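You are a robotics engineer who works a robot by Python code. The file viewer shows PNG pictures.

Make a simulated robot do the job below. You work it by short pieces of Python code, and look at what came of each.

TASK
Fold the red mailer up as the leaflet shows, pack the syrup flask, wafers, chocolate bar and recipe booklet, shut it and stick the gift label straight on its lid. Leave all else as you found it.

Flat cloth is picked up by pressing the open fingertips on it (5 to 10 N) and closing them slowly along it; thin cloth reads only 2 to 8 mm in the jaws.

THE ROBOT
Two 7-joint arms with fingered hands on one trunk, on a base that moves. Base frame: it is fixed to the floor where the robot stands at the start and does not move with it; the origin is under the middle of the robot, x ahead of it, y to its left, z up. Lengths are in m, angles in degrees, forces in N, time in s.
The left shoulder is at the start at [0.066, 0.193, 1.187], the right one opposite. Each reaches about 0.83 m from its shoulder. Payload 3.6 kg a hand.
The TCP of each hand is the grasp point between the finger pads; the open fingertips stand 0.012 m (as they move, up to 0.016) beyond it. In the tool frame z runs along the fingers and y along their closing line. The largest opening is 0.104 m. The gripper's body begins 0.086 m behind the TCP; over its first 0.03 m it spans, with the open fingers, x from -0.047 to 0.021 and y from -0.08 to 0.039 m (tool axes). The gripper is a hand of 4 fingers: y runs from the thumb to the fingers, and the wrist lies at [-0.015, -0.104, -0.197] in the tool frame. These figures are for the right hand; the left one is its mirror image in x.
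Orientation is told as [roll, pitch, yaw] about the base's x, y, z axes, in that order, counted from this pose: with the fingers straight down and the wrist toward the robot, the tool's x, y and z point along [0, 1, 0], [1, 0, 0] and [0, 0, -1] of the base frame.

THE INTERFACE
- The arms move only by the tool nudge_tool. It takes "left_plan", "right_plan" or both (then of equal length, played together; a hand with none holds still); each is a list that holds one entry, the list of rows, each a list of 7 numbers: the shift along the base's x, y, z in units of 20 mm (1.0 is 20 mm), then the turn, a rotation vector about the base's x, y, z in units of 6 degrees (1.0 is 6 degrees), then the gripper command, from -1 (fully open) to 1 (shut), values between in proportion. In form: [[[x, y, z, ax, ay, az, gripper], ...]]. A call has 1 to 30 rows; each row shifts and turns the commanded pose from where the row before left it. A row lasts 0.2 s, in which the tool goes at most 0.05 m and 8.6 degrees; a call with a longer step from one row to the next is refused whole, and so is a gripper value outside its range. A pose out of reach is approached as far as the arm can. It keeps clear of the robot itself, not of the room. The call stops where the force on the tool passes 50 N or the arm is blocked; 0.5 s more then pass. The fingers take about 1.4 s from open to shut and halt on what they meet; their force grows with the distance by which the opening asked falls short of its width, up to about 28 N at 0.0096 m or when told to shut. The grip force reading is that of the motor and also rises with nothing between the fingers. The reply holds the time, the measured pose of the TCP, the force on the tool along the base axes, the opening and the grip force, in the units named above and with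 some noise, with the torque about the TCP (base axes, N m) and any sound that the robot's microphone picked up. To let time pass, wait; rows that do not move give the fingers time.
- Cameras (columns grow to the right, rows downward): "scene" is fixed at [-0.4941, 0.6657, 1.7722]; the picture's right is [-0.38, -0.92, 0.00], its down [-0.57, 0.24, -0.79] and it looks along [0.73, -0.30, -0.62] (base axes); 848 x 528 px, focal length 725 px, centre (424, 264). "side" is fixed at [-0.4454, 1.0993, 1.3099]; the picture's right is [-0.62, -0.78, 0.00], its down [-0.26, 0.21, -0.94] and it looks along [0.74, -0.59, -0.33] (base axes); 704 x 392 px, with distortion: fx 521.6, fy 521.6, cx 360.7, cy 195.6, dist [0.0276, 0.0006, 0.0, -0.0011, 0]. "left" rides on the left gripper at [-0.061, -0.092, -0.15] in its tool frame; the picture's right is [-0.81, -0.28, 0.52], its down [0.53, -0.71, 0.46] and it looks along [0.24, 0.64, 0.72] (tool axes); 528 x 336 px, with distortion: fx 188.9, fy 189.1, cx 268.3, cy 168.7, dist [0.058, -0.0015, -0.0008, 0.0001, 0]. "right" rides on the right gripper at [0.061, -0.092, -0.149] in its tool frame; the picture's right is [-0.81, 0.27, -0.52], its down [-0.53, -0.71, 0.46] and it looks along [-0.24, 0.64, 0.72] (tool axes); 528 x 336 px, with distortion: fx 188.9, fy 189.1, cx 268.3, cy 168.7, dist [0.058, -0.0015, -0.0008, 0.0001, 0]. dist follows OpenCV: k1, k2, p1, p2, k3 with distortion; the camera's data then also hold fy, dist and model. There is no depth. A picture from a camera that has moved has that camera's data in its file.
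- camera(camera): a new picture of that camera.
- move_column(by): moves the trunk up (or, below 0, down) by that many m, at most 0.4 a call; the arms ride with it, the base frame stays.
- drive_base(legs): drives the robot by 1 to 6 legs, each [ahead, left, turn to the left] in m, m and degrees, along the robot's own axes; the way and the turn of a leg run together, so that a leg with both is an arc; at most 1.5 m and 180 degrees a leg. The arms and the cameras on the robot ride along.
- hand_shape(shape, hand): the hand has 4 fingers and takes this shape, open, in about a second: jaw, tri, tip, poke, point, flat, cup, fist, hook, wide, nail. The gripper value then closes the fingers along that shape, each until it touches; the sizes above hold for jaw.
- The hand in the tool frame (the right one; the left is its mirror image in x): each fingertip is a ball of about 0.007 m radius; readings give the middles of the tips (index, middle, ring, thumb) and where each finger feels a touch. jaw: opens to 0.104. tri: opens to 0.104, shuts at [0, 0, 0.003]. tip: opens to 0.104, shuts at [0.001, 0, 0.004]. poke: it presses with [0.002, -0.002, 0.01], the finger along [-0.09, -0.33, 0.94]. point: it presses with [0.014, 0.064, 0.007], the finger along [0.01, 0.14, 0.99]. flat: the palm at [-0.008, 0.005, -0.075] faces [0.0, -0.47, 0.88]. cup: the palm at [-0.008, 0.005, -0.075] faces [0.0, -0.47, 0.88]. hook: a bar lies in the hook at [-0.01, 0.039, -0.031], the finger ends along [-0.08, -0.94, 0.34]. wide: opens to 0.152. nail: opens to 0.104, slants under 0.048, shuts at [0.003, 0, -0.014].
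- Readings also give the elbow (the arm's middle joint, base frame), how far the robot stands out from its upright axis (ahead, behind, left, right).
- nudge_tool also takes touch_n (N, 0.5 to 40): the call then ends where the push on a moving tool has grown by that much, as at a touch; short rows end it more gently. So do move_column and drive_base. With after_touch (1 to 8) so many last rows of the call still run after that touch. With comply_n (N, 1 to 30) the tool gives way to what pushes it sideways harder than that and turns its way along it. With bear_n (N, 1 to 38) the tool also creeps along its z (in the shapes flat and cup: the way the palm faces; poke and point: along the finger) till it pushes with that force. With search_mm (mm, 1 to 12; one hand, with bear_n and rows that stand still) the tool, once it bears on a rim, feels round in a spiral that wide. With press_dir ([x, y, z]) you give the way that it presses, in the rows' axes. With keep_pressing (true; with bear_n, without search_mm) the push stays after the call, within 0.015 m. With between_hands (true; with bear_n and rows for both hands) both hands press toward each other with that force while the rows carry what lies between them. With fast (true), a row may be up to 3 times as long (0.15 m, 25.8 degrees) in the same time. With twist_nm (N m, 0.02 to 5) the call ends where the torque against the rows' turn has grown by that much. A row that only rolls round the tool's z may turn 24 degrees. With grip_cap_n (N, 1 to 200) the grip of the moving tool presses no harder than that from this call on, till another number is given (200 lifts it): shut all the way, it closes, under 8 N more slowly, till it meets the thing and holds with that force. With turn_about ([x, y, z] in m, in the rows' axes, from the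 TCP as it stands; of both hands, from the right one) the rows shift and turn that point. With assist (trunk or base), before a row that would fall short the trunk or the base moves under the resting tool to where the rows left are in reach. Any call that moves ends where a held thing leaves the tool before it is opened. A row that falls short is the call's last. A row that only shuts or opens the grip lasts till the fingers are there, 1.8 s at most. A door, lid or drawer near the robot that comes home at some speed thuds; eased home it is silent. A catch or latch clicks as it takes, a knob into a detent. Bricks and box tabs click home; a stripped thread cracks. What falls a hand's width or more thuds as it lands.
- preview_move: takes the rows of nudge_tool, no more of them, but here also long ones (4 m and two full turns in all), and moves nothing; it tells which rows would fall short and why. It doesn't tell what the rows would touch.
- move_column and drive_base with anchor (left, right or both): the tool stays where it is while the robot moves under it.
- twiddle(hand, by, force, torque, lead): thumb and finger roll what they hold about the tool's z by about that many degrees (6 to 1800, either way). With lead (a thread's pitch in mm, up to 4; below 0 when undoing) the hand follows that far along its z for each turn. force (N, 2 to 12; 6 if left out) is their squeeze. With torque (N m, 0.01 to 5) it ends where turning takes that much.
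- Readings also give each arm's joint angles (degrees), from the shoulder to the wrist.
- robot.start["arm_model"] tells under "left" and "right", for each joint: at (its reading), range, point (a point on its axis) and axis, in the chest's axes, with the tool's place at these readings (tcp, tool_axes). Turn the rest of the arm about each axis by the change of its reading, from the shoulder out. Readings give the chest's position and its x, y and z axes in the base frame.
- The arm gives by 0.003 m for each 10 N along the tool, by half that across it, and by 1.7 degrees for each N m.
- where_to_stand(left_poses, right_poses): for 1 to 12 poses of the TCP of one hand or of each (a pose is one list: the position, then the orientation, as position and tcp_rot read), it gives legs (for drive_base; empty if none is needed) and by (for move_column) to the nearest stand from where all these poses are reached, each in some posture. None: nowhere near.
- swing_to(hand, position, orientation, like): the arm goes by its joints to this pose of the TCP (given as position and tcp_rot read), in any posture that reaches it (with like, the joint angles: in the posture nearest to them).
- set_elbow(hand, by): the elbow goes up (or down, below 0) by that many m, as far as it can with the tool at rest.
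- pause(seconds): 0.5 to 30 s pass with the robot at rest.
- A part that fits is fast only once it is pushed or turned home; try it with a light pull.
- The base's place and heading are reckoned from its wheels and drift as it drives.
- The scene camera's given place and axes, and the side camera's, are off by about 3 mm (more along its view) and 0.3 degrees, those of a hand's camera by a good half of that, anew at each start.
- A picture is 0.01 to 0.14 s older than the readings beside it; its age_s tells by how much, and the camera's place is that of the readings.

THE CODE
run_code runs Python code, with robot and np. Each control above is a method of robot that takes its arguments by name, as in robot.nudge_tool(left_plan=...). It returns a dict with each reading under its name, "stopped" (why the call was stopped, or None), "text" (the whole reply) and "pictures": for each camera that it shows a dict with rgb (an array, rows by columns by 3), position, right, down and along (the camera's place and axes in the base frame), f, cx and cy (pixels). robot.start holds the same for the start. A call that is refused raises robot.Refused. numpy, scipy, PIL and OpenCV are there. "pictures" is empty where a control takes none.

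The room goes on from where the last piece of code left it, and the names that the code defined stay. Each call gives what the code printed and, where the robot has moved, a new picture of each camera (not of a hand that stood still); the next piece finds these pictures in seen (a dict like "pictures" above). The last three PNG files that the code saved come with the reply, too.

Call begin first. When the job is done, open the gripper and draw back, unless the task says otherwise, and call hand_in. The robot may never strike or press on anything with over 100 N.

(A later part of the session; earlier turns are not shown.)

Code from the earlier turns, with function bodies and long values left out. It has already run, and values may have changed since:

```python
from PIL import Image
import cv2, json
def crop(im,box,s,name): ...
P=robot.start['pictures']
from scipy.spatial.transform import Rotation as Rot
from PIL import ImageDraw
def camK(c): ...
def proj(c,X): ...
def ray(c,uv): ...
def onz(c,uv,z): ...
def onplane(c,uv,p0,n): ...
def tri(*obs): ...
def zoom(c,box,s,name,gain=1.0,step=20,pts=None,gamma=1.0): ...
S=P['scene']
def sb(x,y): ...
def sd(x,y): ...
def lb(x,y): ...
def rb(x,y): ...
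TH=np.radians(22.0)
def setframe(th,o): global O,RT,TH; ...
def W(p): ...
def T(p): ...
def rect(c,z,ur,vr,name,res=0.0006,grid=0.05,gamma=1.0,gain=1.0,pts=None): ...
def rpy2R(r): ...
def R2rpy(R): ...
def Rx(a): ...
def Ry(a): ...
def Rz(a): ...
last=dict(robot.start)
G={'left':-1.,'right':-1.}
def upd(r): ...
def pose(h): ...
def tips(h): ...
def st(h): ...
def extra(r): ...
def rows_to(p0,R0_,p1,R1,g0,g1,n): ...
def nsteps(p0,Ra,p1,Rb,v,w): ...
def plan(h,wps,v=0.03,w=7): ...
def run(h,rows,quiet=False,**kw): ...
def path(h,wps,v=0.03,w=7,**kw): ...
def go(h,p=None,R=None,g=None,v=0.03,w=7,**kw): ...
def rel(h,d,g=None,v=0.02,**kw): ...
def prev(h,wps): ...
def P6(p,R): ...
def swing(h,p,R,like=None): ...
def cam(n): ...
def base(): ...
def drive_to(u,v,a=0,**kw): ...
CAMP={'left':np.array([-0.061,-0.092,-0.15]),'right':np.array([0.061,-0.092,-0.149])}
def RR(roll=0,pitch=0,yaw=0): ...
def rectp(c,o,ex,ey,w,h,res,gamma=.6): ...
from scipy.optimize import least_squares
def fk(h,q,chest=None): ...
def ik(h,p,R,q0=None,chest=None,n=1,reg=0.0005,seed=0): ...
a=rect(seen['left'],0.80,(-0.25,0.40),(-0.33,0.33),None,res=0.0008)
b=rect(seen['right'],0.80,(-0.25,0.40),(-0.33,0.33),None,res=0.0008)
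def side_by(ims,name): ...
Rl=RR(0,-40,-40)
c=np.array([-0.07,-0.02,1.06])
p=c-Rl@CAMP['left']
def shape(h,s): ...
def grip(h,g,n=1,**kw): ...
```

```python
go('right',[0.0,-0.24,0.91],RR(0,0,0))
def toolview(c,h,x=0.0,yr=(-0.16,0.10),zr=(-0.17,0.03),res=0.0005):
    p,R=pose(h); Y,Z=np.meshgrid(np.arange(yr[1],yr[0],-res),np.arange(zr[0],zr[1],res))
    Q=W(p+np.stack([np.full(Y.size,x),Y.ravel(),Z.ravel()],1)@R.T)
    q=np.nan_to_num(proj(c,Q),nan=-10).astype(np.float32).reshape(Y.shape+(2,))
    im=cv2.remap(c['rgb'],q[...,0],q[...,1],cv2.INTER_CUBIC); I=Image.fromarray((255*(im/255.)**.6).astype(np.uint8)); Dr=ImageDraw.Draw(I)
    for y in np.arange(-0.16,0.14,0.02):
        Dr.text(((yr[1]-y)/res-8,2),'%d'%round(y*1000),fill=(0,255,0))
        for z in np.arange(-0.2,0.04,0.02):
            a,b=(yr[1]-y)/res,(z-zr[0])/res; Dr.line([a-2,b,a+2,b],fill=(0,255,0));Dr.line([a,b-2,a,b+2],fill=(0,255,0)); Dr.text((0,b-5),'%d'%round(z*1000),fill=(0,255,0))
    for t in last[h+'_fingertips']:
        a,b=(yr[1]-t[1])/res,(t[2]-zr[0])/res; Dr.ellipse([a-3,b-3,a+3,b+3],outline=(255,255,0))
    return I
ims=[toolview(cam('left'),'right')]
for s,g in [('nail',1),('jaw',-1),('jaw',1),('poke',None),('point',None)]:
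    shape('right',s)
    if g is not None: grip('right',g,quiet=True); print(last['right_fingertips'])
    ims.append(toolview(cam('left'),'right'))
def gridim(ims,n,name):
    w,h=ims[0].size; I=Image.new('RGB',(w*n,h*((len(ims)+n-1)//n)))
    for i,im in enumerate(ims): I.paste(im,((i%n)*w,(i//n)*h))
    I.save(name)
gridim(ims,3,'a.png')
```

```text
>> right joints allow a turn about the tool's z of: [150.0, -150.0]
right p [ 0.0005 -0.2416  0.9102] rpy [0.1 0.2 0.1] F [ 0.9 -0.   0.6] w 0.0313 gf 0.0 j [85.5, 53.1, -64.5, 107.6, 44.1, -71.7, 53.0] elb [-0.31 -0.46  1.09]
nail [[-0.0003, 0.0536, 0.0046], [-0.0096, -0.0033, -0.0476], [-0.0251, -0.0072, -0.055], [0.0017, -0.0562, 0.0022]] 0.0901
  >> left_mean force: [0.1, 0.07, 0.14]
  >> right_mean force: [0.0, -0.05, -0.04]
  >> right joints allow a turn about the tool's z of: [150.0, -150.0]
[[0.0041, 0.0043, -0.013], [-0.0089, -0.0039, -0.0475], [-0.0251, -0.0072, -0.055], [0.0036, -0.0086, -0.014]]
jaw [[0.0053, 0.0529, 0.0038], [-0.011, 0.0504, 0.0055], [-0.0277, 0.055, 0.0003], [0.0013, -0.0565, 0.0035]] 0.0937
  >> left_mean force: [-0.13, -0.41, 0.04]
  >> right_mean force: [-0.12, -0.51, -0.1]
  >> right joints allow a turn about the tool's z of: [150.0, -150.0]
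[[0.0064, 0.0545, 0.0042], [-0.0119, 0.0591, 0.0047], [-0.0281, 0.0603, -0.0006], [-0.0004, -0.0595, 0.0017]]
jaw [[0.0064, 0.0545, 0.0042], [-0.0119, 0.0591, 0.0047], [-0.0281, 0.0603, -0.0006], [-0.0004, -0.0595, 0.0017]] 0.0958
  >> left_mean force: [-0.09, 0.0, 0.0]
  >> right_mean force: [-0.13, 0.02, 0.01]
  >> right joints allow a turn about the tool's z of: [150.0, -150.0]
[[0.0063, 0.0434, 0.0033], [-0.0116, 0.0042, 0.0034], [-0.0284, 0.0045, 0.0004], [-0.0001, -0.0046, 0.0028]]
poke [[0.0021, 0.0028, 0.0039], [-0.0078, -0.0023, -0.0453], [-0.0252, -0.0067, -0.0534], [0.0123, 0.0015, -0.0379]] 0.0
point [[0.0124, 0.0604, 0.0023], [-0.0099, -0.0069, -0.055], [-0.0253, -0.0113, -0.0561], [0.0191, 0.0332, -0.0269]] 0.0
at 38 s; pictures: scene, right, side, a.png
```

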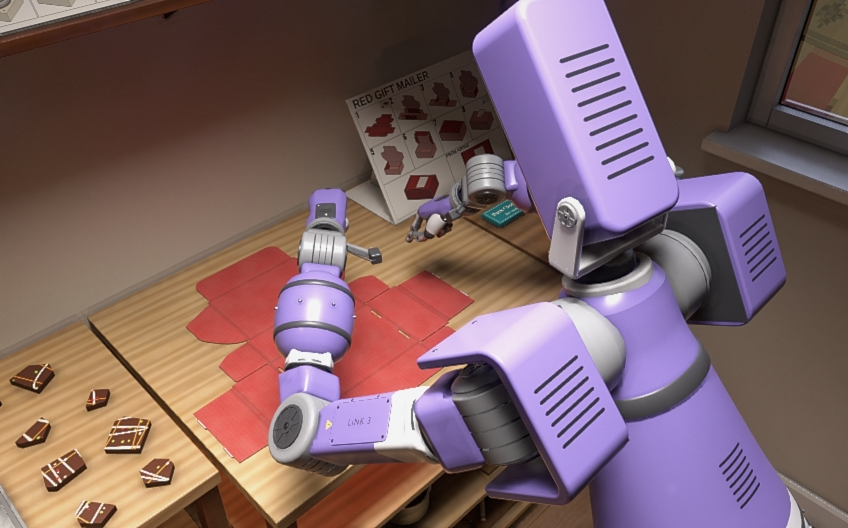

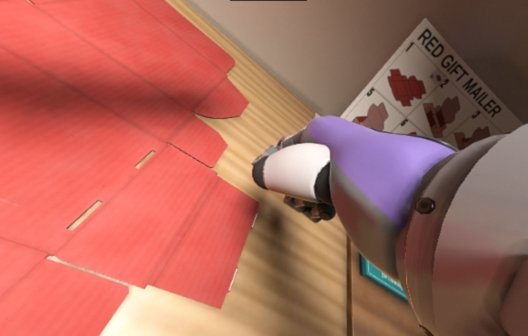

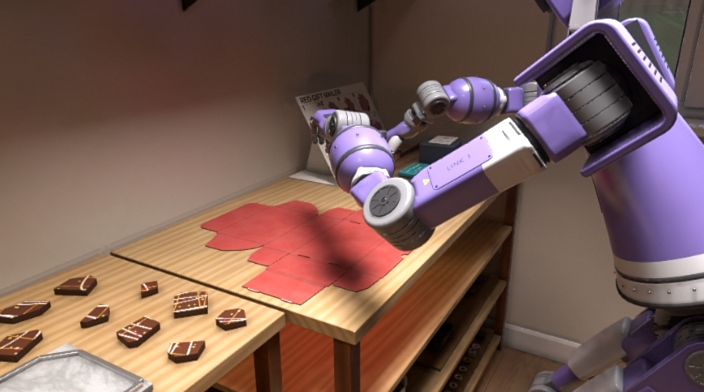

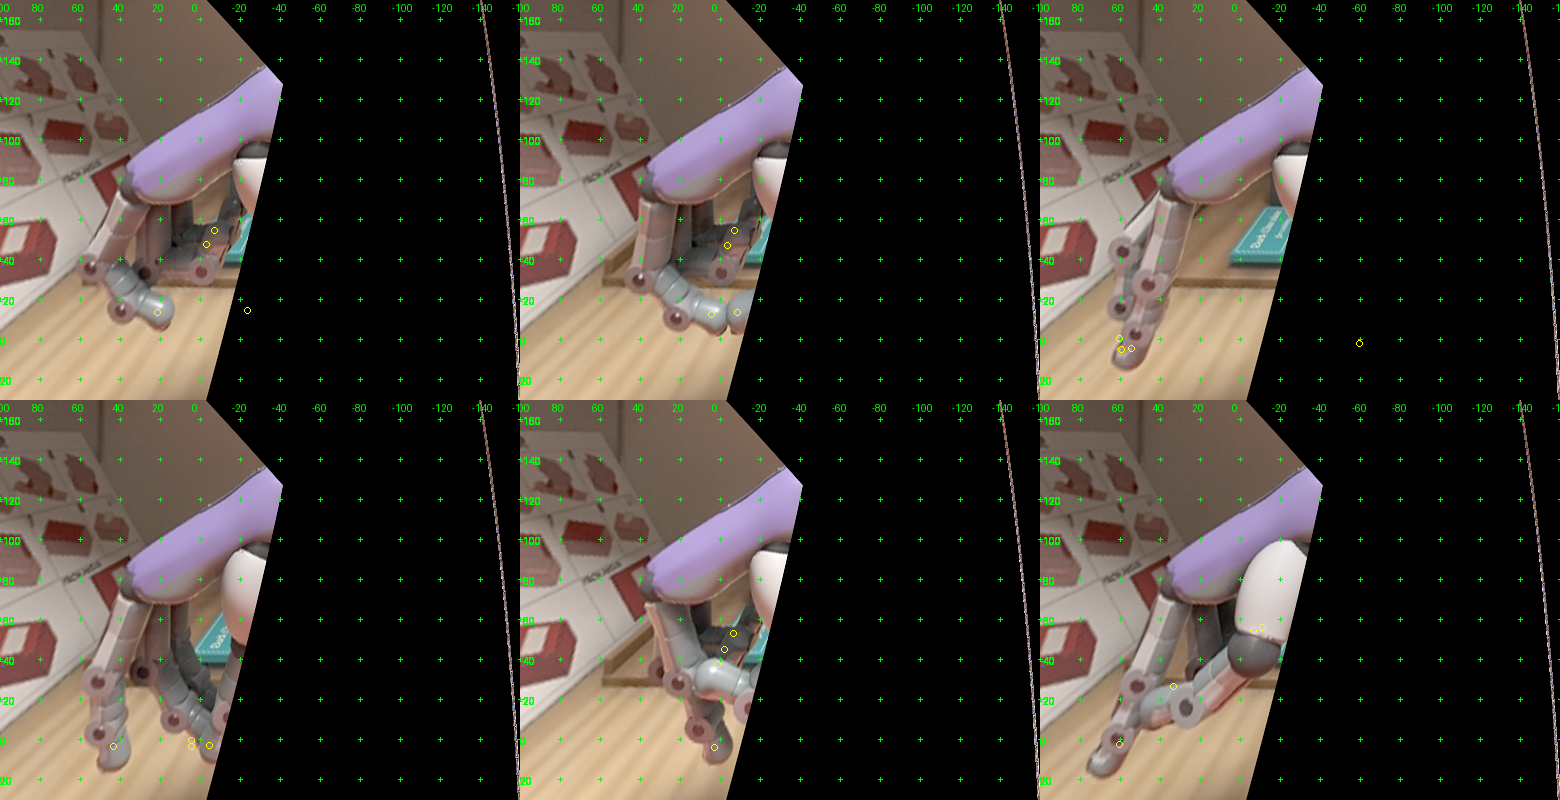

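```python
def qextra(r):
    for l in r['text'].split('\n'):
        k=l.split(':')[0]
        if k in ('time','trunk travel left (down, up)','robot x, y, heading','stands out','chest position','chest axes'): continue
        if any(k==h+'_'+s for h in('left','right') for s in('position','tcp_rot','wrist_force','torque','grip_width','gripper_force','shape','fingertips','joint angles','elbow','mean force')): continue
        if 'joints allow a turn' in l: continue
        if l.strip(): print('  >>',l)
extra=qextra
def wait(s=0.5):
    r=upd(robot.pause(seconds=s)); extra(r); return r
def shape(h,s):
    r=upd(robot.hand_shape(shape=s,hand=h)); G[h]=-1.; extra(r); wait(0.7); print(s,last[h+'_fingertips'],last[h+'_grip_width']); return r
go('left',[0.0,0.25,1.03],RR(0,-10,-10)); shape('left','poke')
views={'left':[],'right':[]}
def snap(h):
    wait(0.5); c=cam(h); c['tool']=pose(h); return c
for p,R in [([0.0,-0.2,0.95],RR(0,0,0)),([0.08,-0.12,0.97],RR(0,10,0)),([0.05,-0.05,0.93],RR(0,0,20)),([0.0,-0.15,1.02],RR(-15,0,0)),([0.02,-0.22,0.90],RR(0,0,30)),([0.1,-0.1,0.90],RR(0,0,0))]:
    go('right',p,R); views['right'].append(snap('right'))
go('right',[0.0,-0.28,1.0],RR(0,0,0))
for p,R in [([0.0,0.2,0.95],RR(0,0,0)),([0.08,0.12,0.97],RR(0,10,0)),([0.05,0.05,0.93],RR(0,0,-20)),([0.0,0.15,1.02],RR(15,0,0)),([0.02,0.20,0.90],RR(0,0,-30)),([0.1,0.1,0.90],RR(0,0,0))]:
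    go('left',p,R); views['left'].append(snap('left'))
gridim([Image.fromarray(c['rgb']) for h in views for c in views[h]],3,'a.png')
print(views['left'][0].keys())
```

```text
left p [0.0017 0.2509 1.0273] rpy [  0.   -9.7 -10.2] F [0.2 0.1 0.7] w 0.0103 gf 0.0 j [71.7, 59.1, -28.4, 110.9, 56.2, -73.6, 24.5] elb [-0.36  0.42  1.09]
poke [[-0.0027, -0.0009, 0.0028], [0.0093, -0.0035, -0.047], [0.0247, -0.007, -0.0545], [-0.0054, -0.0034, -0.0414]] 0.0002
right p [ 0.0005 -0.1995  0.9496] rpy [-0.3 -0.4 -0. ] F [0.2 0.5 0.1] w 0.0 gf 0.1 j [91.1, 47.8, -64.9, 109.8, 44.6, -80.1, 56.8] elb [-0.28 -0.43  1.1 ]
right p [ 0.0789 -0.12    0.9714] rpy [ 0.1 10.3  0.4] F [ 0.5 -0.9 -0.7] w 0.0 gf 0.0 j [101.9, 22.7, -65.1, 74.0, 52.4, -84.8, 44.3] elb [-0.2  -0.32  1.12]
right p [ 0.0505 -0.0483  0.9284] rpy [ 0.2  0.3 19.7] F [-1.  -0.3  0.6] w 0.0 gf 0.0 j [94.4, 24.0, -69.1, 87.2, 46.2, -70.8, 40.1] elb [-0.22 -0.32  1.09]
right p [-0.0002 -0.1509  1.0207] rpy [-14.6   0.    0.2] F [-0.1  0.1 -1.3] w 0.0 gf 0.0 j [103.8, 32.5, -69.2, 106.2, 42.8, -102.0, 55.6] elb [-0.22 -0.37  1.14]
right p [ 0.0198 -0.2201  0.9008] rpy [-0.2 -0.1 30.1] F [-0.1  0.   0.6] w 0.0 gf 0.0 j [87.9, 51.5, -66.1, 95.8, 65.1, -56.0, 12.4] elb [-0.3  -0.45  1.09]
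right p [ 0.1005 -0.0991  0.8993] rpy [-0.2  0.2 -0.2] F [-0.1  0.5 -0.6] w 0.0 gf 0.2 j [93.8, 21.4, -69.0, 74.9, 37.9, -71.8, 51.9] elb [-0.22 -0.31  1.08]
right p [-0.0009 -0.2783  1.0003] rpy [ 0.2  0.1 -0. ] F [-0.2 -1.  -0.2] w 0.0 gf 0.0 j [93.6, 58.3, -58.8, 108.9, 56.0, -78.3, 45.9] elb [-0.32 -0.47  1.13]
left p [-0.0009  0.2011  0.951 ] rpy [ 0.1 -0.2 -0.3] F [-0.4 -1.2  0.4] w 0.0002 gf 0.0 j [71.8, 47.5, -37.7, 109.0, 41.9, -84.2, 39.1] elb [-0.32  0.38  1.05]
left p [0.0798 0.1179 0.9681] rpy [ 0.  10.3  0.3] F [-0.1  0.6  1. ] w 0.0002 gf 0.2 j [91.0, 23.7, -45.0, 75.7, 41.1, -91.2, 32.0] elb [-0.22  0.27  1.08]
left p [0.0499 0.0497 0.9297] rpy [  0.2   0.1 -20.2] F [-0.9 -0.3  0.6] w 0.0002 gf 0.0 j [81.4, 26.5, -48.4, 91.3, 41.0, -77.9, 25.0] elb [-0.25  0.28  1.04]
left p [-0.0024  0.1498  1.0221] rpy [14.6 -0.3  0.2] F [-1.3 -0.1 -1. ] w 0.0002 gf 0.0 j [89.1, 35.6, -48.5, 109.7, 34.1, -106.6, 40.5] elb [-0.25  0.33  1.08]
left p [0.0214 0.2027 0.9005] rpy [  0.2  -0.2 -30.1] F [0.8 0.1 0.3] w 0.0002 gf 0.1 j [71.3, 47.9, -39.7, 93.3, 62.3, -66.1, -1.4] elb [-0.32  0.38  1.04]
left p [0.0993 0.0977 0.9017] rpy [0.  0.  0.2] F [ 0.3 -0.6  0.5] w 0.0002 gf 0.0 j [81.9, 23.5, -47.7, 78.6, 30.3, -76.3, 37.1] elb [-0.24  0.26  1.03]
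dict_keys(['position', 'right', 'down', 'along', 'f', 'cx', 'cy', 'fy', 'dist', 'model', 'age_s', 'rgb', 'tool'])
at 67 s; pictures: scene, right, left, side, a.png
```

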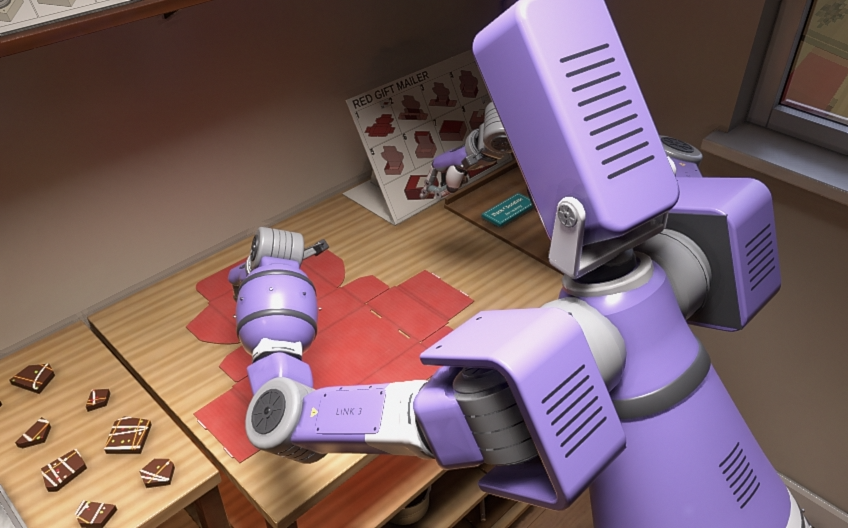

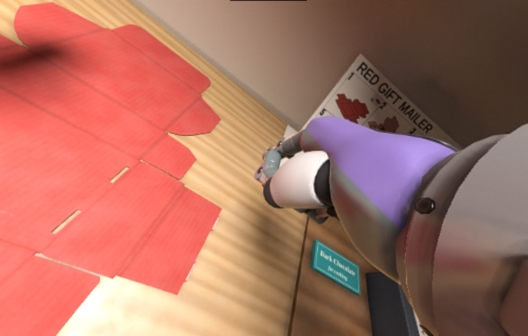

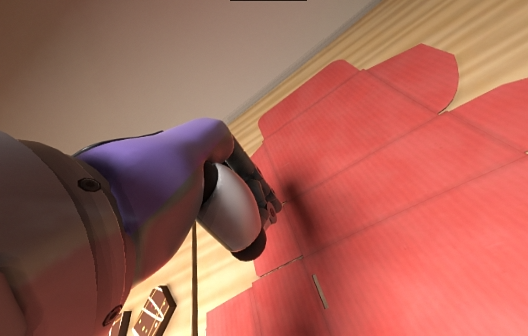

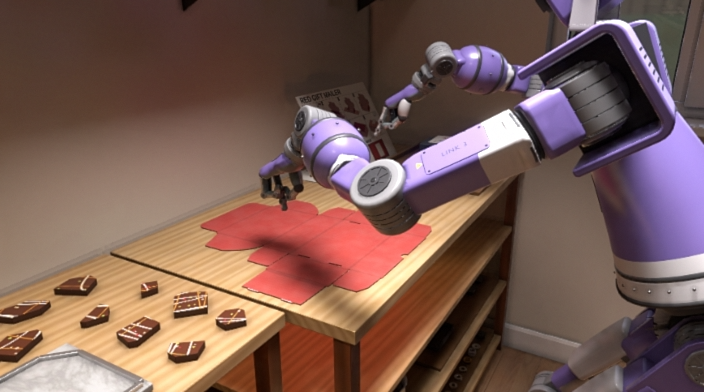

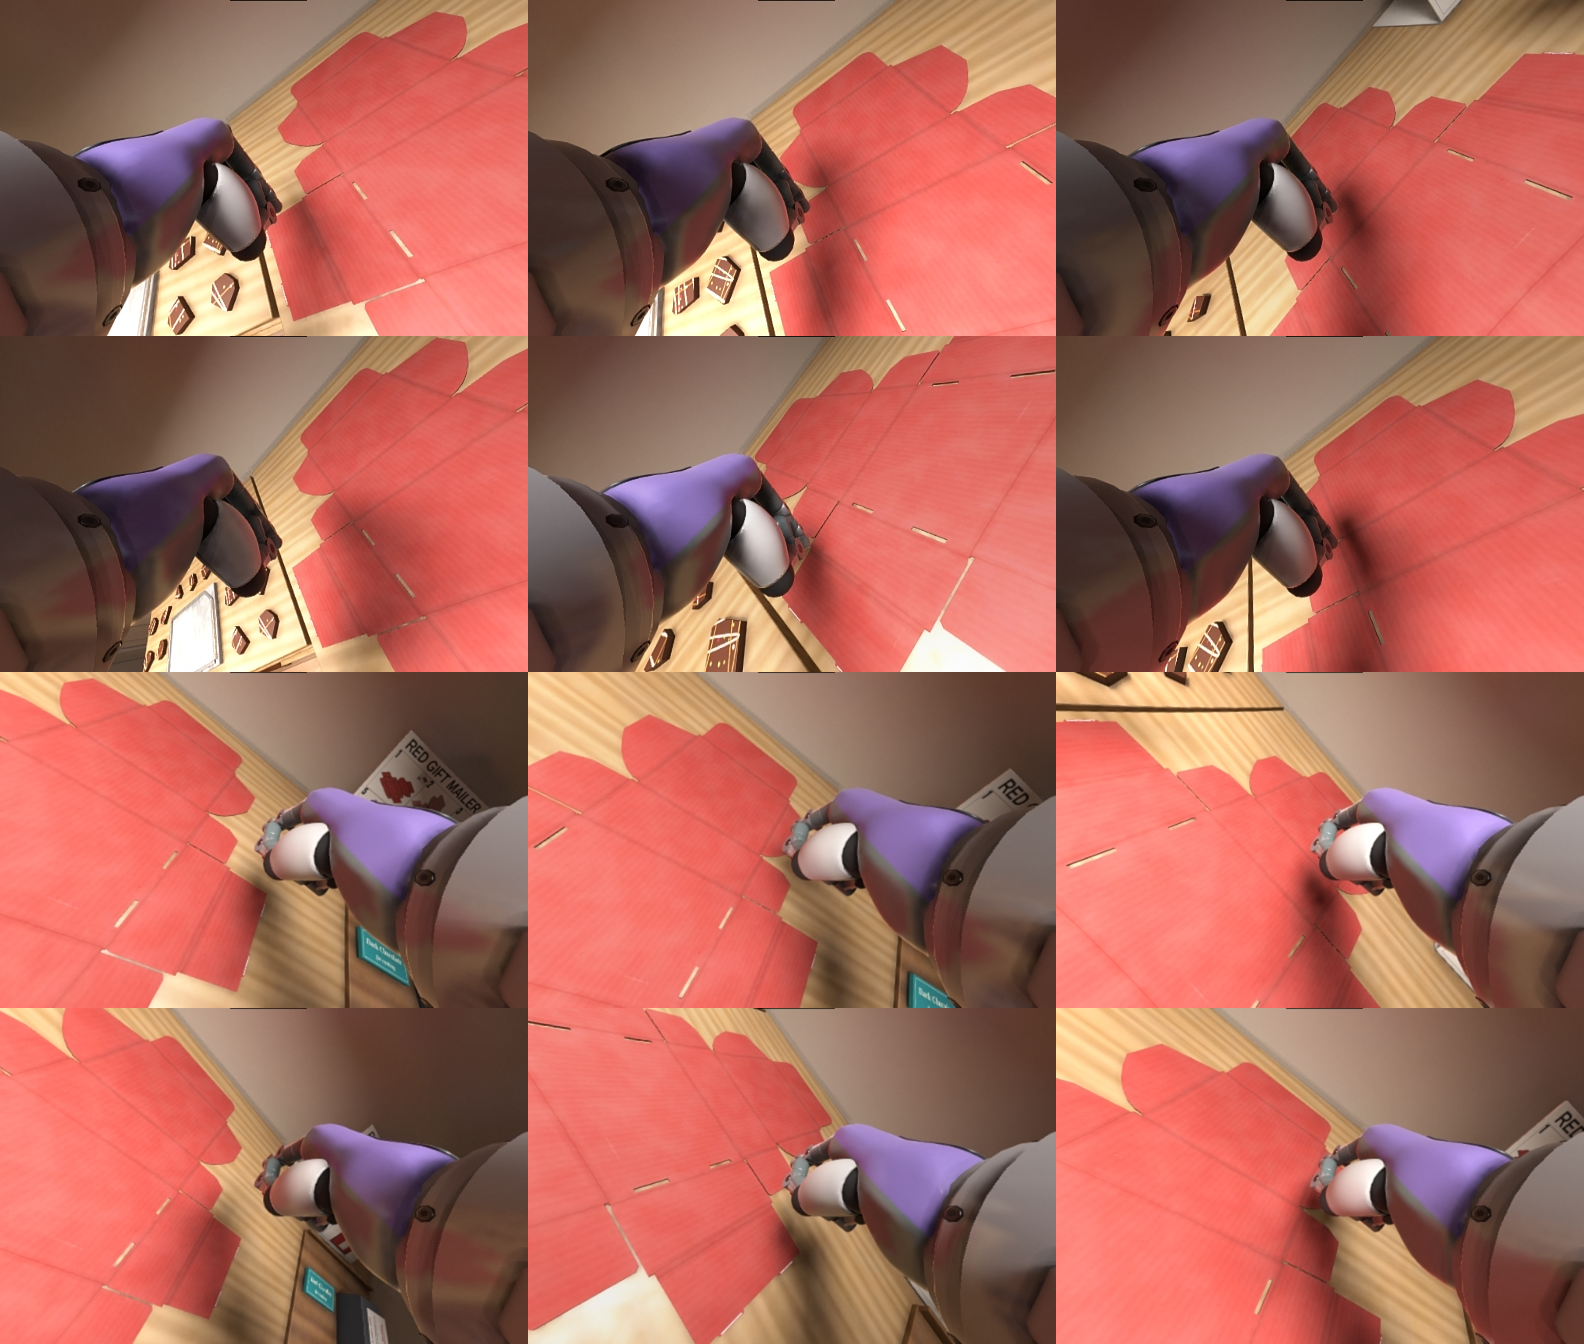

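```python
def rectarr(c,z,u0,v0,hw,res):
    us=u0+np.arange(hw,-hw-1,-1)*res; vs=v0+np.arange(hw,-hw-1,-1)*res
    U,V=np.meshgrid(us,vs,indexing='ij'); X=W(np.stack([U.ravel(),V.ravel(),np.full(U.size,z)],1))
    q=np.nan_to_num(proj(c,X),nan=-10).astype(np.float32).reshape(U.shape+(2,))
    h,w=c['rgb'].shape[:2]
    ok=(q[...,0]>1)&(q[...,0]<w-2)&(q[...,1]>2)&(q[...,1]<h-2)
    return cv2.remap(c['rgb'],q[...,0],q[...,1],cv2.INTER_LINEAR),ok
def redness(im):
    f=im.astype(np.float32)+1; return np.clip(((f[...,1]/f[...,0])-0.45)/(0.72-0.45),0,1)
def px(x,y): return (0.45-y*0.0006,0.40-x*0.0006)
feats=[px(*p) for p in [(477,678),(477,815),(853,678),(853,815),(196,632),(196,868),(1135,626),(1135,863),(368,292),(961,287),(483,243),(846,243),(500,122),(828,122),(460,486),(870,486),(350,520),(980,515),(345,615),(985,612),(345,880),(985,878),(352,978),(980,975),(665,995)]]
obs=[]
allv=[('left',c) for c in views['left']]+[('right',c) for c in views['right']]+[('side',P['side'])]
for j,(u,v) in enumerate(feats):
    t,_=rectarr(S,0.80,u,v,36,0.0005); t=redness(t)
    obs.append(('scene',-1,j,proj(S,W([u,v,0.80]))[0]))
    for i,(h,c) in enumerate(allv):
        im,ok=rectarr(c,0.80,u,v,66,0.0005)
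        if ok[20:-20,20:-20].mean()<1: continue
        m=cv2.matchTemplate(redness(im),t,cv2.TM_CCOEFF_NORMED); _,mx,_,(x,y)=cv2.minMaxLoc(m)
        if mx<(0.9 if j>3 else 0.75) or x in(0,60) or y in(0,60): continue
        sx=x+0.5*(m[y,x-1]-m[y,x+1])/(m[y,x-1]-2*m[y,x]+m[y,x+1]); sy=y+0.5*(m[y-1,x]-m[y+1,x])/(m[y-1,x]-2*m[y,x]+m[y+1,x])
        obs.append((h,i,j,proj(c,W([u-(sy-30)*.0005,v-(sx-30)*.0005,0.80]))[0]))
print(len(obs),{h:sum(o[0]==h for o in obs) for h in('left','right','side')})
def corr(c,x):
    K,d,R,p=camK(c); c2=dict(c); c2['position']=p+R.T@x[:3]; R2=Rot.from_rotvec(x[3:6]).as_matrix()@R
    c2['right'],c2['down'],c2['along']=R2; return c2
names=['left','right','scene','side']
def resid(x):
    C={n:x[6*i:6*i+6] for i,n in enumerate(names)}; z=x[24]; F=x[25:25+2*len(feats)].reshape(-1,2); pv=x[25+2*len(feats):].reshape(-1,6)
    cs={i:(corr(c,C[h]+pv[i]) if h!='side' else corr(c,C[h])) for i,(h,c) in enumerate(allv)}; cs[-1]=corr(S,C['scene']); r=[]
    for i in cs:
        oo=[o for o in obs if o[1]==i]
        if oo: r.append(((proj(cs[i],W(np.c_[F[[o[2] for o in oo]],np.full(len(oo),z)]))-np.array([o[3] for o in oo]))/0.4).ravel())
    pr=[C['left']/np.r_[[.002]*3,[.003]*3],C['right']/np.r_[[.002]*3,[.003]*3],C['scene']/np.r_[[.008]*3,[.008]*3],C['side']/np.r_[[.008]*3,[.008]*3],(pv/np.r_[[.0006]*3,[.002]*3]).ravel()]
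    return np.concatenate(r+pr)
x0=np.r_[np.zeros(24),0.8,np.array(feats).ravel(),np.zeros(6*len(allv))]
sol=least_squares(resid,x0,loss='soft_l1',x_scale=0.002); x=sol.x
for i,n in enumerate(names): print(n,x[6*i:6*i+3]*1000,np.degrees(x[6*i+3:6*i+6]))
print('z',x[24],'rms',np.sqrt(np.mean(sol.fun[:2*len(obs)]**2))*.4)
F=x[25:25+2*len(feats)].reshape(-1,2); print(np.c_[F,F-np.array(feats)])
```

```text
195 {'left': 72, 'right': 76, 'side': 22}
left [-0.9749 -1.0766  1.6283] [ 0.1961 -0.1565 -0.0226]
right [2.5367 1.1641 0.5543] [-0.029  -0.0482  0.0692]
scene [ 1.7173 -1.4162  8.5618] [ 0.1797 -0.0545 -0.0931]
side [ 5.008  -4.0834  5.0325] [ 0.0033  0.102  -0.0709]
z 0.8048976704544091 rms 0.39514362053449825
[[ 0.0351  0.1137 -0.0081 -0.0001]
 [-0.0457  0.1137 -0.0067 -0.0001]
 [ 0.034  -0.1083 -0.0092  0.0035]
 [-0.0471 -0.1082 -0.0081  0.0036]
 [ 0.0624  0.2806 -0.0084 -0.0018]
 [-0.0772  0.2806 -0.0064 -0.0018]
 [ 0.0637 -0.2757 -0.0107  0.0053]
 [-0.0761 -0.2754 -0.0083  0.0056]
 [ 0.2636  0.1785 -0.0112 -0.0007]
 [ 0.2645 -0.1727 -0.0133  0.0039]
 [ 0.2926  0.1098 -0.0116 -0.0004]
 [ 0.291  -0.1046 -0.0132  0.003 ]
 [ 0.3634  0.1007 -0.0134  0.0007]
 [ 0.3624 -0.0931 -0.0144  0.0037]
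 [ 0.1492  0.1227 -0.0092 -0.0013]
 [ 0.1477 -0.1187 -0.0107  0.0033]
 [ 0.1284  0.1891 -0.0096 -0.0009]
 [ 0.1298 -0.1834 -0.0112  0.0046]
 [ 0.0726  0.1919 -0.0084 -0.0011]
 [ 0.0724 -0.1866 -0.0104  0.0044]
 [-0.0843  0.1923 -0.0063 -0.0007]
 [-0.0846 -0.1853 -0.0078  0.0057]
 [-0.1427  0.1881 -0.0059 -0.0007]
 [-0.1419 -0.1836 -0.0069  0.0044]
 [-0.1534  0.003  -0.0064  0.002 ]]
at 67 s; pictures: none, as the robot has not moved
```

```python
def avg(h,n=3):
    ps=[];fs=[]
    for i in range(n):
        wait(0.5); ps.append(pose(h)[0]); fs.append(np.array(last.get(h+'_mean force',last[h+'_wrist_force']))@RT)
    return np.mean(ps,0),np.mean(fs,0)
def touch(h,d,n=2.0,step=0.002,**kw):
    d=np.array(d,float); k=int(np.ceil(np.linalg.norm(d)/step)); rows=[[*map(float,RT@d/k/0.02),0,0,0,G[h]]]*k
    return run(h,rows,touch_n=n,**kw)
for uv in [(0.0,0.05),(-0.12,0.25)]:
    go('left',[*uv,0.86],RR(0,0,0),quiet=True); go('left',[*uv,0.825],RR(0,0,0))
    r=touch('left',[0,0,-0.025],2.5,0.001); print(avg('left'),tips('left')[0]); print(r['text'] if uv[0]==0 else '')
    rel('left',[0,0,0.04],quiet=True)
```

```text
left p [0.001  0.0514 0.8244] rpy [ 0.   0.  -0.2] F [ 0.1 -0.7 -0.6] w 0.0002 gf 0.1 j [66.9, 26.1, -52.9, 98.4, 18.6, -79.5, 51.6] elb [-0.3   0.28  0.98]
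  >> left_touch: [[-0.0055, 0.003, 0.011], -, -, -]
  >> stopped in row 15 (left hand): the force on the tool changed by as much as was asked; the commanded pose now lies on the row's line, as far along as the tool got
left p [0.0007 0.05   0.8138] rpy [-0.1  0.  -0.2] F [-1.3  0.4  1.7] w 0.0002 gf 0.0 j [66.1, 25.8, -53.1, 97.1, 17.7, -77.9, 51.7] elb [-0.3   0.28  0.97]
  >> left_touch: [[-0.0039, 0.0053, 0.0107], -, -, -]
  >> left_touch: [[-0.0045, 0.0046, 0.0111], -, -, -]
  >> left_touch: [[-0.0057, 0.0055, 0.0107], -, -, -]
(array([0.0001, 0.0497, 0.8142]), array([-0.3681, -0.8399,  2.5233])) [0.0014 0.047  0.8119]
time: 72.3
left_position: [0.4389, 0.4756, 0.8138]
left_tcp_rot: [-0.1, 0.0, 21.8]
left_wrist_force: [-1.4, -0.1, 1.7]
left_torque: [-0.02, -0.01, -0.02]
left_grip_width: 0.0002
left_gripper_force: 0.0
left_shape: poke
left_fingertips: [[-0.0018, -0.0002, 0.0033], [0.0093, -0.0035, -0.047], [0.0247, -0.007, -0.0545], [-0.0054, -0.0034, -0.0414]]
left_touch: [[-0.0055, 0.003, 0.011], -, -, -]
left_joint angles: [66.1, 25.8, -53.1, 97.1, 17.7, -77.9, 51.7]
left_elbow: [0.077, 0.573, 0.9726]
right_position: [0.5602, 0.1704, 1.0002]
right_tcp_rot: [0.2, 0.1, 22.0]
right_wrist_force: [-0.6, -0.4, -0.2]
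right_torque: [-0.02, 0.0, -0.02]
right_grip_width: 0.0
right_gripper_force: 0.0
right_shape: point
right_fingertips: [[0.0138, 0.0589, 0.0031], [-0.0099, -0.0067, -0.0573], [-0.025, -0.0101, -0.0613], [0.0178, 0.0308, -0.0272]]
right_joint angles: [93.8, 58.2, -58.7, 108.9, 56.1, -78.5, 45.9]
right_elbow: [0.3387, -0.1287, 1.1301]
left joints allow a turn about the tool's z of: [130.0, -120.0]
trunk travel left (down, up): [-0.419, 0.117]
robot x, y, heading: [-0.054, 0.1895, 22.1]
stands out: [0.63, 0.26, 0.383, 0.52]
chest position: [-0.0074, 0.208, 1.196]
chest axes: [[0.8287, 0.3367, -0.4471], [-0.3764, 0.9264, 0.0], [0.4142, 0.1683, 0.8945]]
stopped in row 15 (left hand): the force on the tool changed by as much as was asked; the commanded pose now lies on the row's line, as far along as the tool got
left p [-0.1208  0.2506  0.8251] rpy [ 0.2  0.2 -0.1] F [-0.1  0.2  0.1] w 0.0002 gf 0.0 j [40.1, 69.0, -37.1, 124.0, 31.0, -59.7, 54.1] elb [-0.44  0.45  1.07]
  >> left_touch: [[-0.0048, 0.0036, 0.011], -, -, -]
  >> stopped in row 17 (left hand): the force on the tool changed by as much as was asked; the commanded pose now lies on the row's line, as far along as the tool got
left p [-0.1205  0.2505  0.8112] rpy [ 0.2  0.2 -0.1] F [-0.1 -0.7  1. ] w 0.0002 gf 0.1 j [39.2, 67.6, -37.7, 122.3, 29.2, -58.4, 54.0] elb [-0.45  0.44  1.06]
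(array([-0.12  ,  0.2498,  0.811 ]), array([0.1645, 0.1313, 0.1933])) [-0.1187  0.2473  0.8086]
at 84 s; pictures: scene, left, side
```

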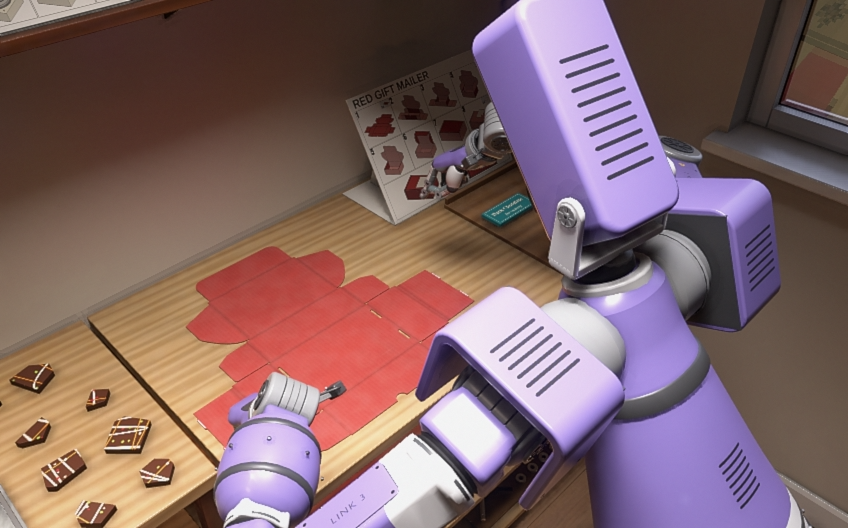

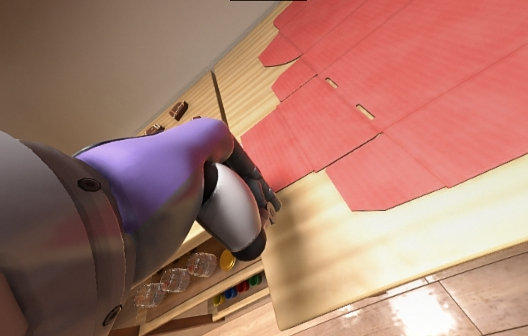

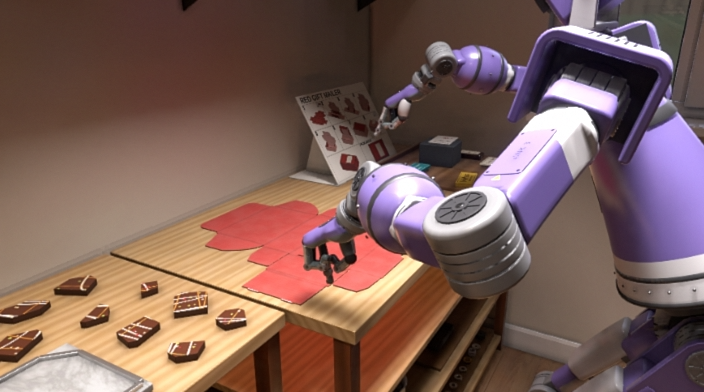

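```python
sol=least_squares(lambda x:np.r_[resid(x),(x[24]-0.8025)/0.0002],x,loss='soft_l1',x_scale=0.002); x=sol.x
CC={n:x[6*i:6*i+6].copy() for i,n in enumerate(names)}
for n in names: print(n,CC[n][:3]*1000,np.degrees(CC[n][3:]))
print('z',x[24],'rms',np.sqrt(np.mean(sol.fun[:2*len(obs)]**2))*.4)
F=x[25:25+2*len(feats)].reshape(-1,2); f0=np.array(feats)
A=np.c_[f0,np.ones(len(f0))]; M=np.linalg.lstsq(A,F,rcond=None)[0]; print(M)
cen=np.array([0.0024,0.0007,1])@M; dth=np.arctan2(M[0,1]-M[1,0],M[0,0]+M[1,1]); print(cen,np.degrees(dth))
setframe(TH+dth,W([*cen,0]))
_cam=cam
def cam(n):
    r=robot.camera(camera=n); return corr(r['pictures'][n],CC[n])
def sn(n): return corr(seen[n],CC[n])
rect(corr(S,CC['scene']),0.8025,(-0.22,0.40),(-0.31,0.31),'a.png',res=0.0005)
rect(corr(views['left'][4],CC['left']),0.8025,(-0.17,0.17),(-0.15,0.31),'b.png',res=0.0003,grid=0.02)
```

```text
left [-0.0595 -0.0444  2.927 ] [ 0.1982 -0.1663 -0.0232]
right [1.4635 2.1564 1.8086] [-0.0316 -0.0468  0.066 ]
scene [1.9232 0.0381 7.8292] [ 0.1892 -0.0579 -0.0922]
side [ 5.0578 -2.0801  3.8638] [ 0.0078  0.0972 -0.0698]
z 0.8025375375687357 rms 0.39602279065064966
[[ 0.9871 -0.0007]
 [ 0.0043  0.9873]
 [-0.0084  0.0019]]
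[-0.006   0.0026] -0.14663973953181378
at 84 s; pictures: a.png, b.png
```

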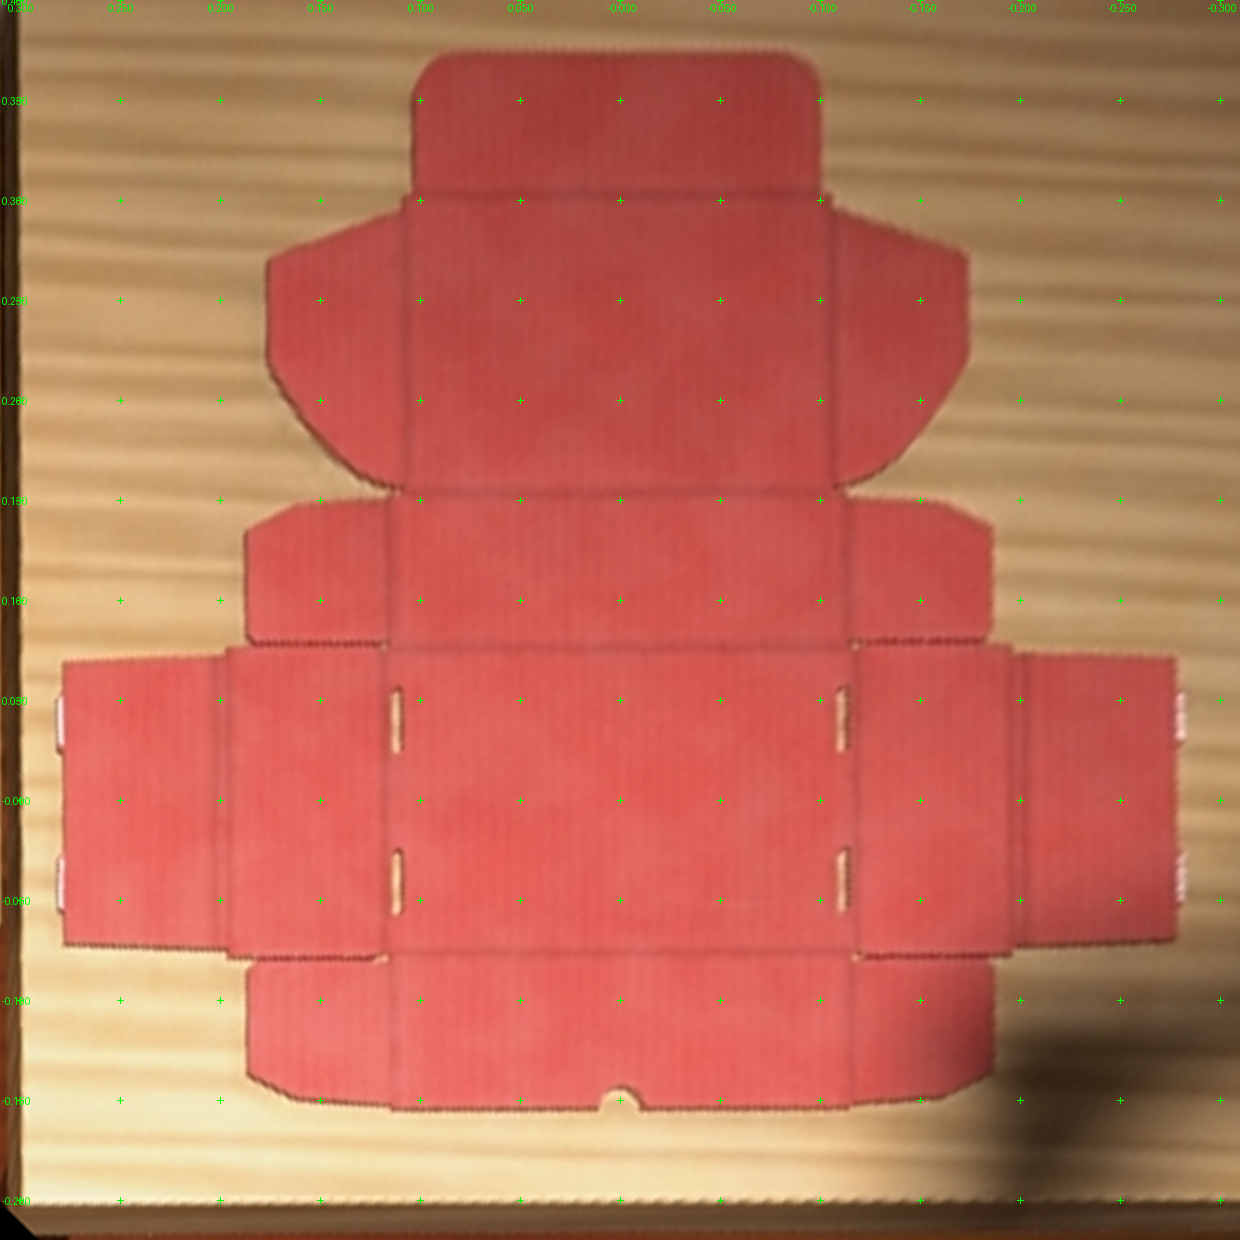

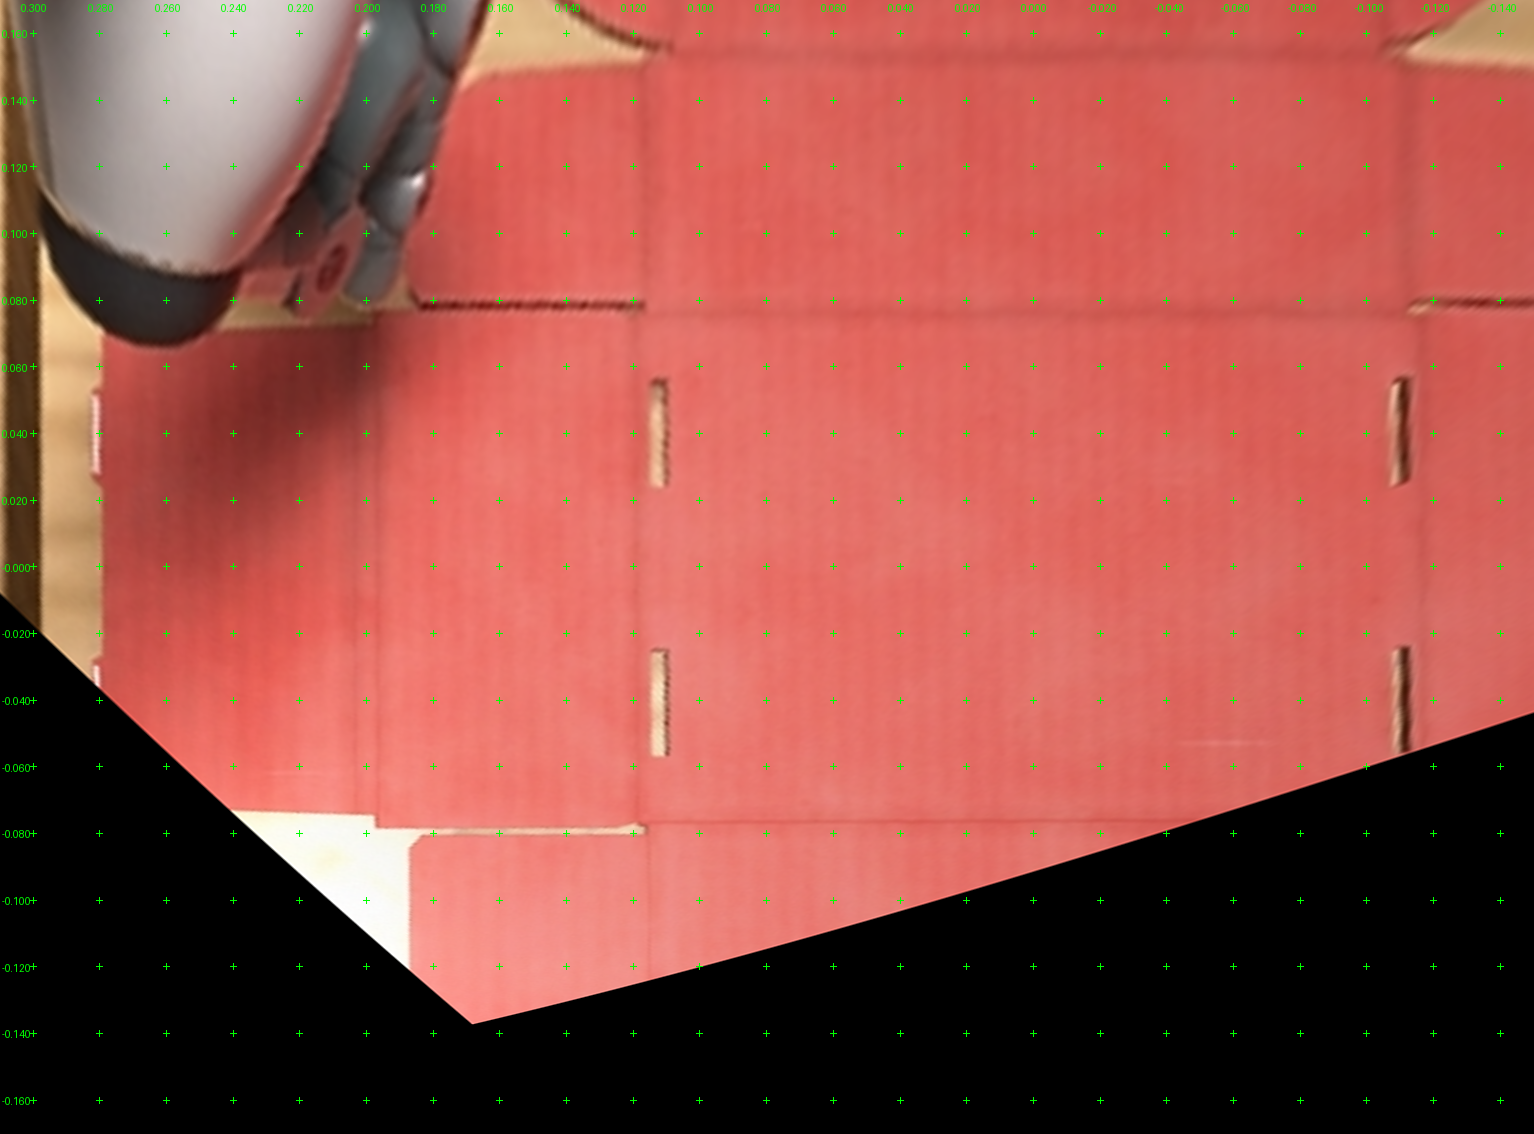

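```python
go('left',[0.0,0.12,1.0],RR(0,-20,-25),quiet=True)
go('right',[0.06,-0.22,0.93],RR(0,0,0))
shape('right','nail')
Rl=RR(0,-42,-45); c=np.array([-0.03,-0.07,1.03]); p=c-Rl@CAMP['left']; print(p)
go('left',p,Rl)
ims=[]
for g in(0.0,0.15,0.5,1):
    grip('right',g,quiet=True); wait(0.7); print(g,last['right_fingertips'],last['right_grip_width'])
    ims.append(toolview(cam('left'),'right',0.002,(-0.07,0.07),(-0.07,0.025),0.0002))
gridim(ims,2,'a.png')
```

```text
right p [ 0.0598 -0.2191  0.9296] rpy [0.2 0.2 0.1] F [-0.  -0.3 -0.4] w 0.0 gf 0.0 j [90.6, 43.3, -63.3, 95.1, 45.3, -73.6, 47.8] elb [-0.26 -0.42  1.09]
nail [[-0.0003, 0.0578, 0.0022], [-0.0095, -0.0037, -0.0469], [-0.0255, -0.0065, -0.055], [-0.0001, -0.0586, 0.001]] 0.0977
[ 0.1324 -0.1462  0.9801]
left p [ 0.1338 -0.1463  0.9796] rpy [  0.1 -42.1 -44.9] F [-0.3 -0.2 -0.3] w 0.0002 gf 0.1 j [82.9, 11.7, -55.9, 70.6, 49.7, -20.7, 0.0] elb [-0.22  0.2   1.03]
0.0 [[0.0012, 0.0329, -0.0104], [-0.0089, -0.0042, -0.047], [-0.0249, -0.0066, -0.0546], [0.0009, -0.034, -0.0117]] 0.0525
0.15 [[-0.0001, 0.0287, -0.0138], [-0.0089, -0.0042, -0.047], [-0.0249, -0.0066, -0.0546], [0.0009, -0.0304, -0.0154]] 0.0442
0.5 [[0.0017, 0.0204, -0.0133], [-0.0089, -0.0042, -0.047], [-0.0249, -0.0066, -0.0546], [0.0022, -0.0211, -0.0145]] 0.0255
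1 [[0.0042, 0.0029, -0.0139], [-0.0079, -0.0044, -0.0542], [-0.0245, -0.0056, -0.0618], [0.0022, -0.0072, -0.0151]] 0.0
at 100 s; pictures: scene, right, left, side, a.png
```

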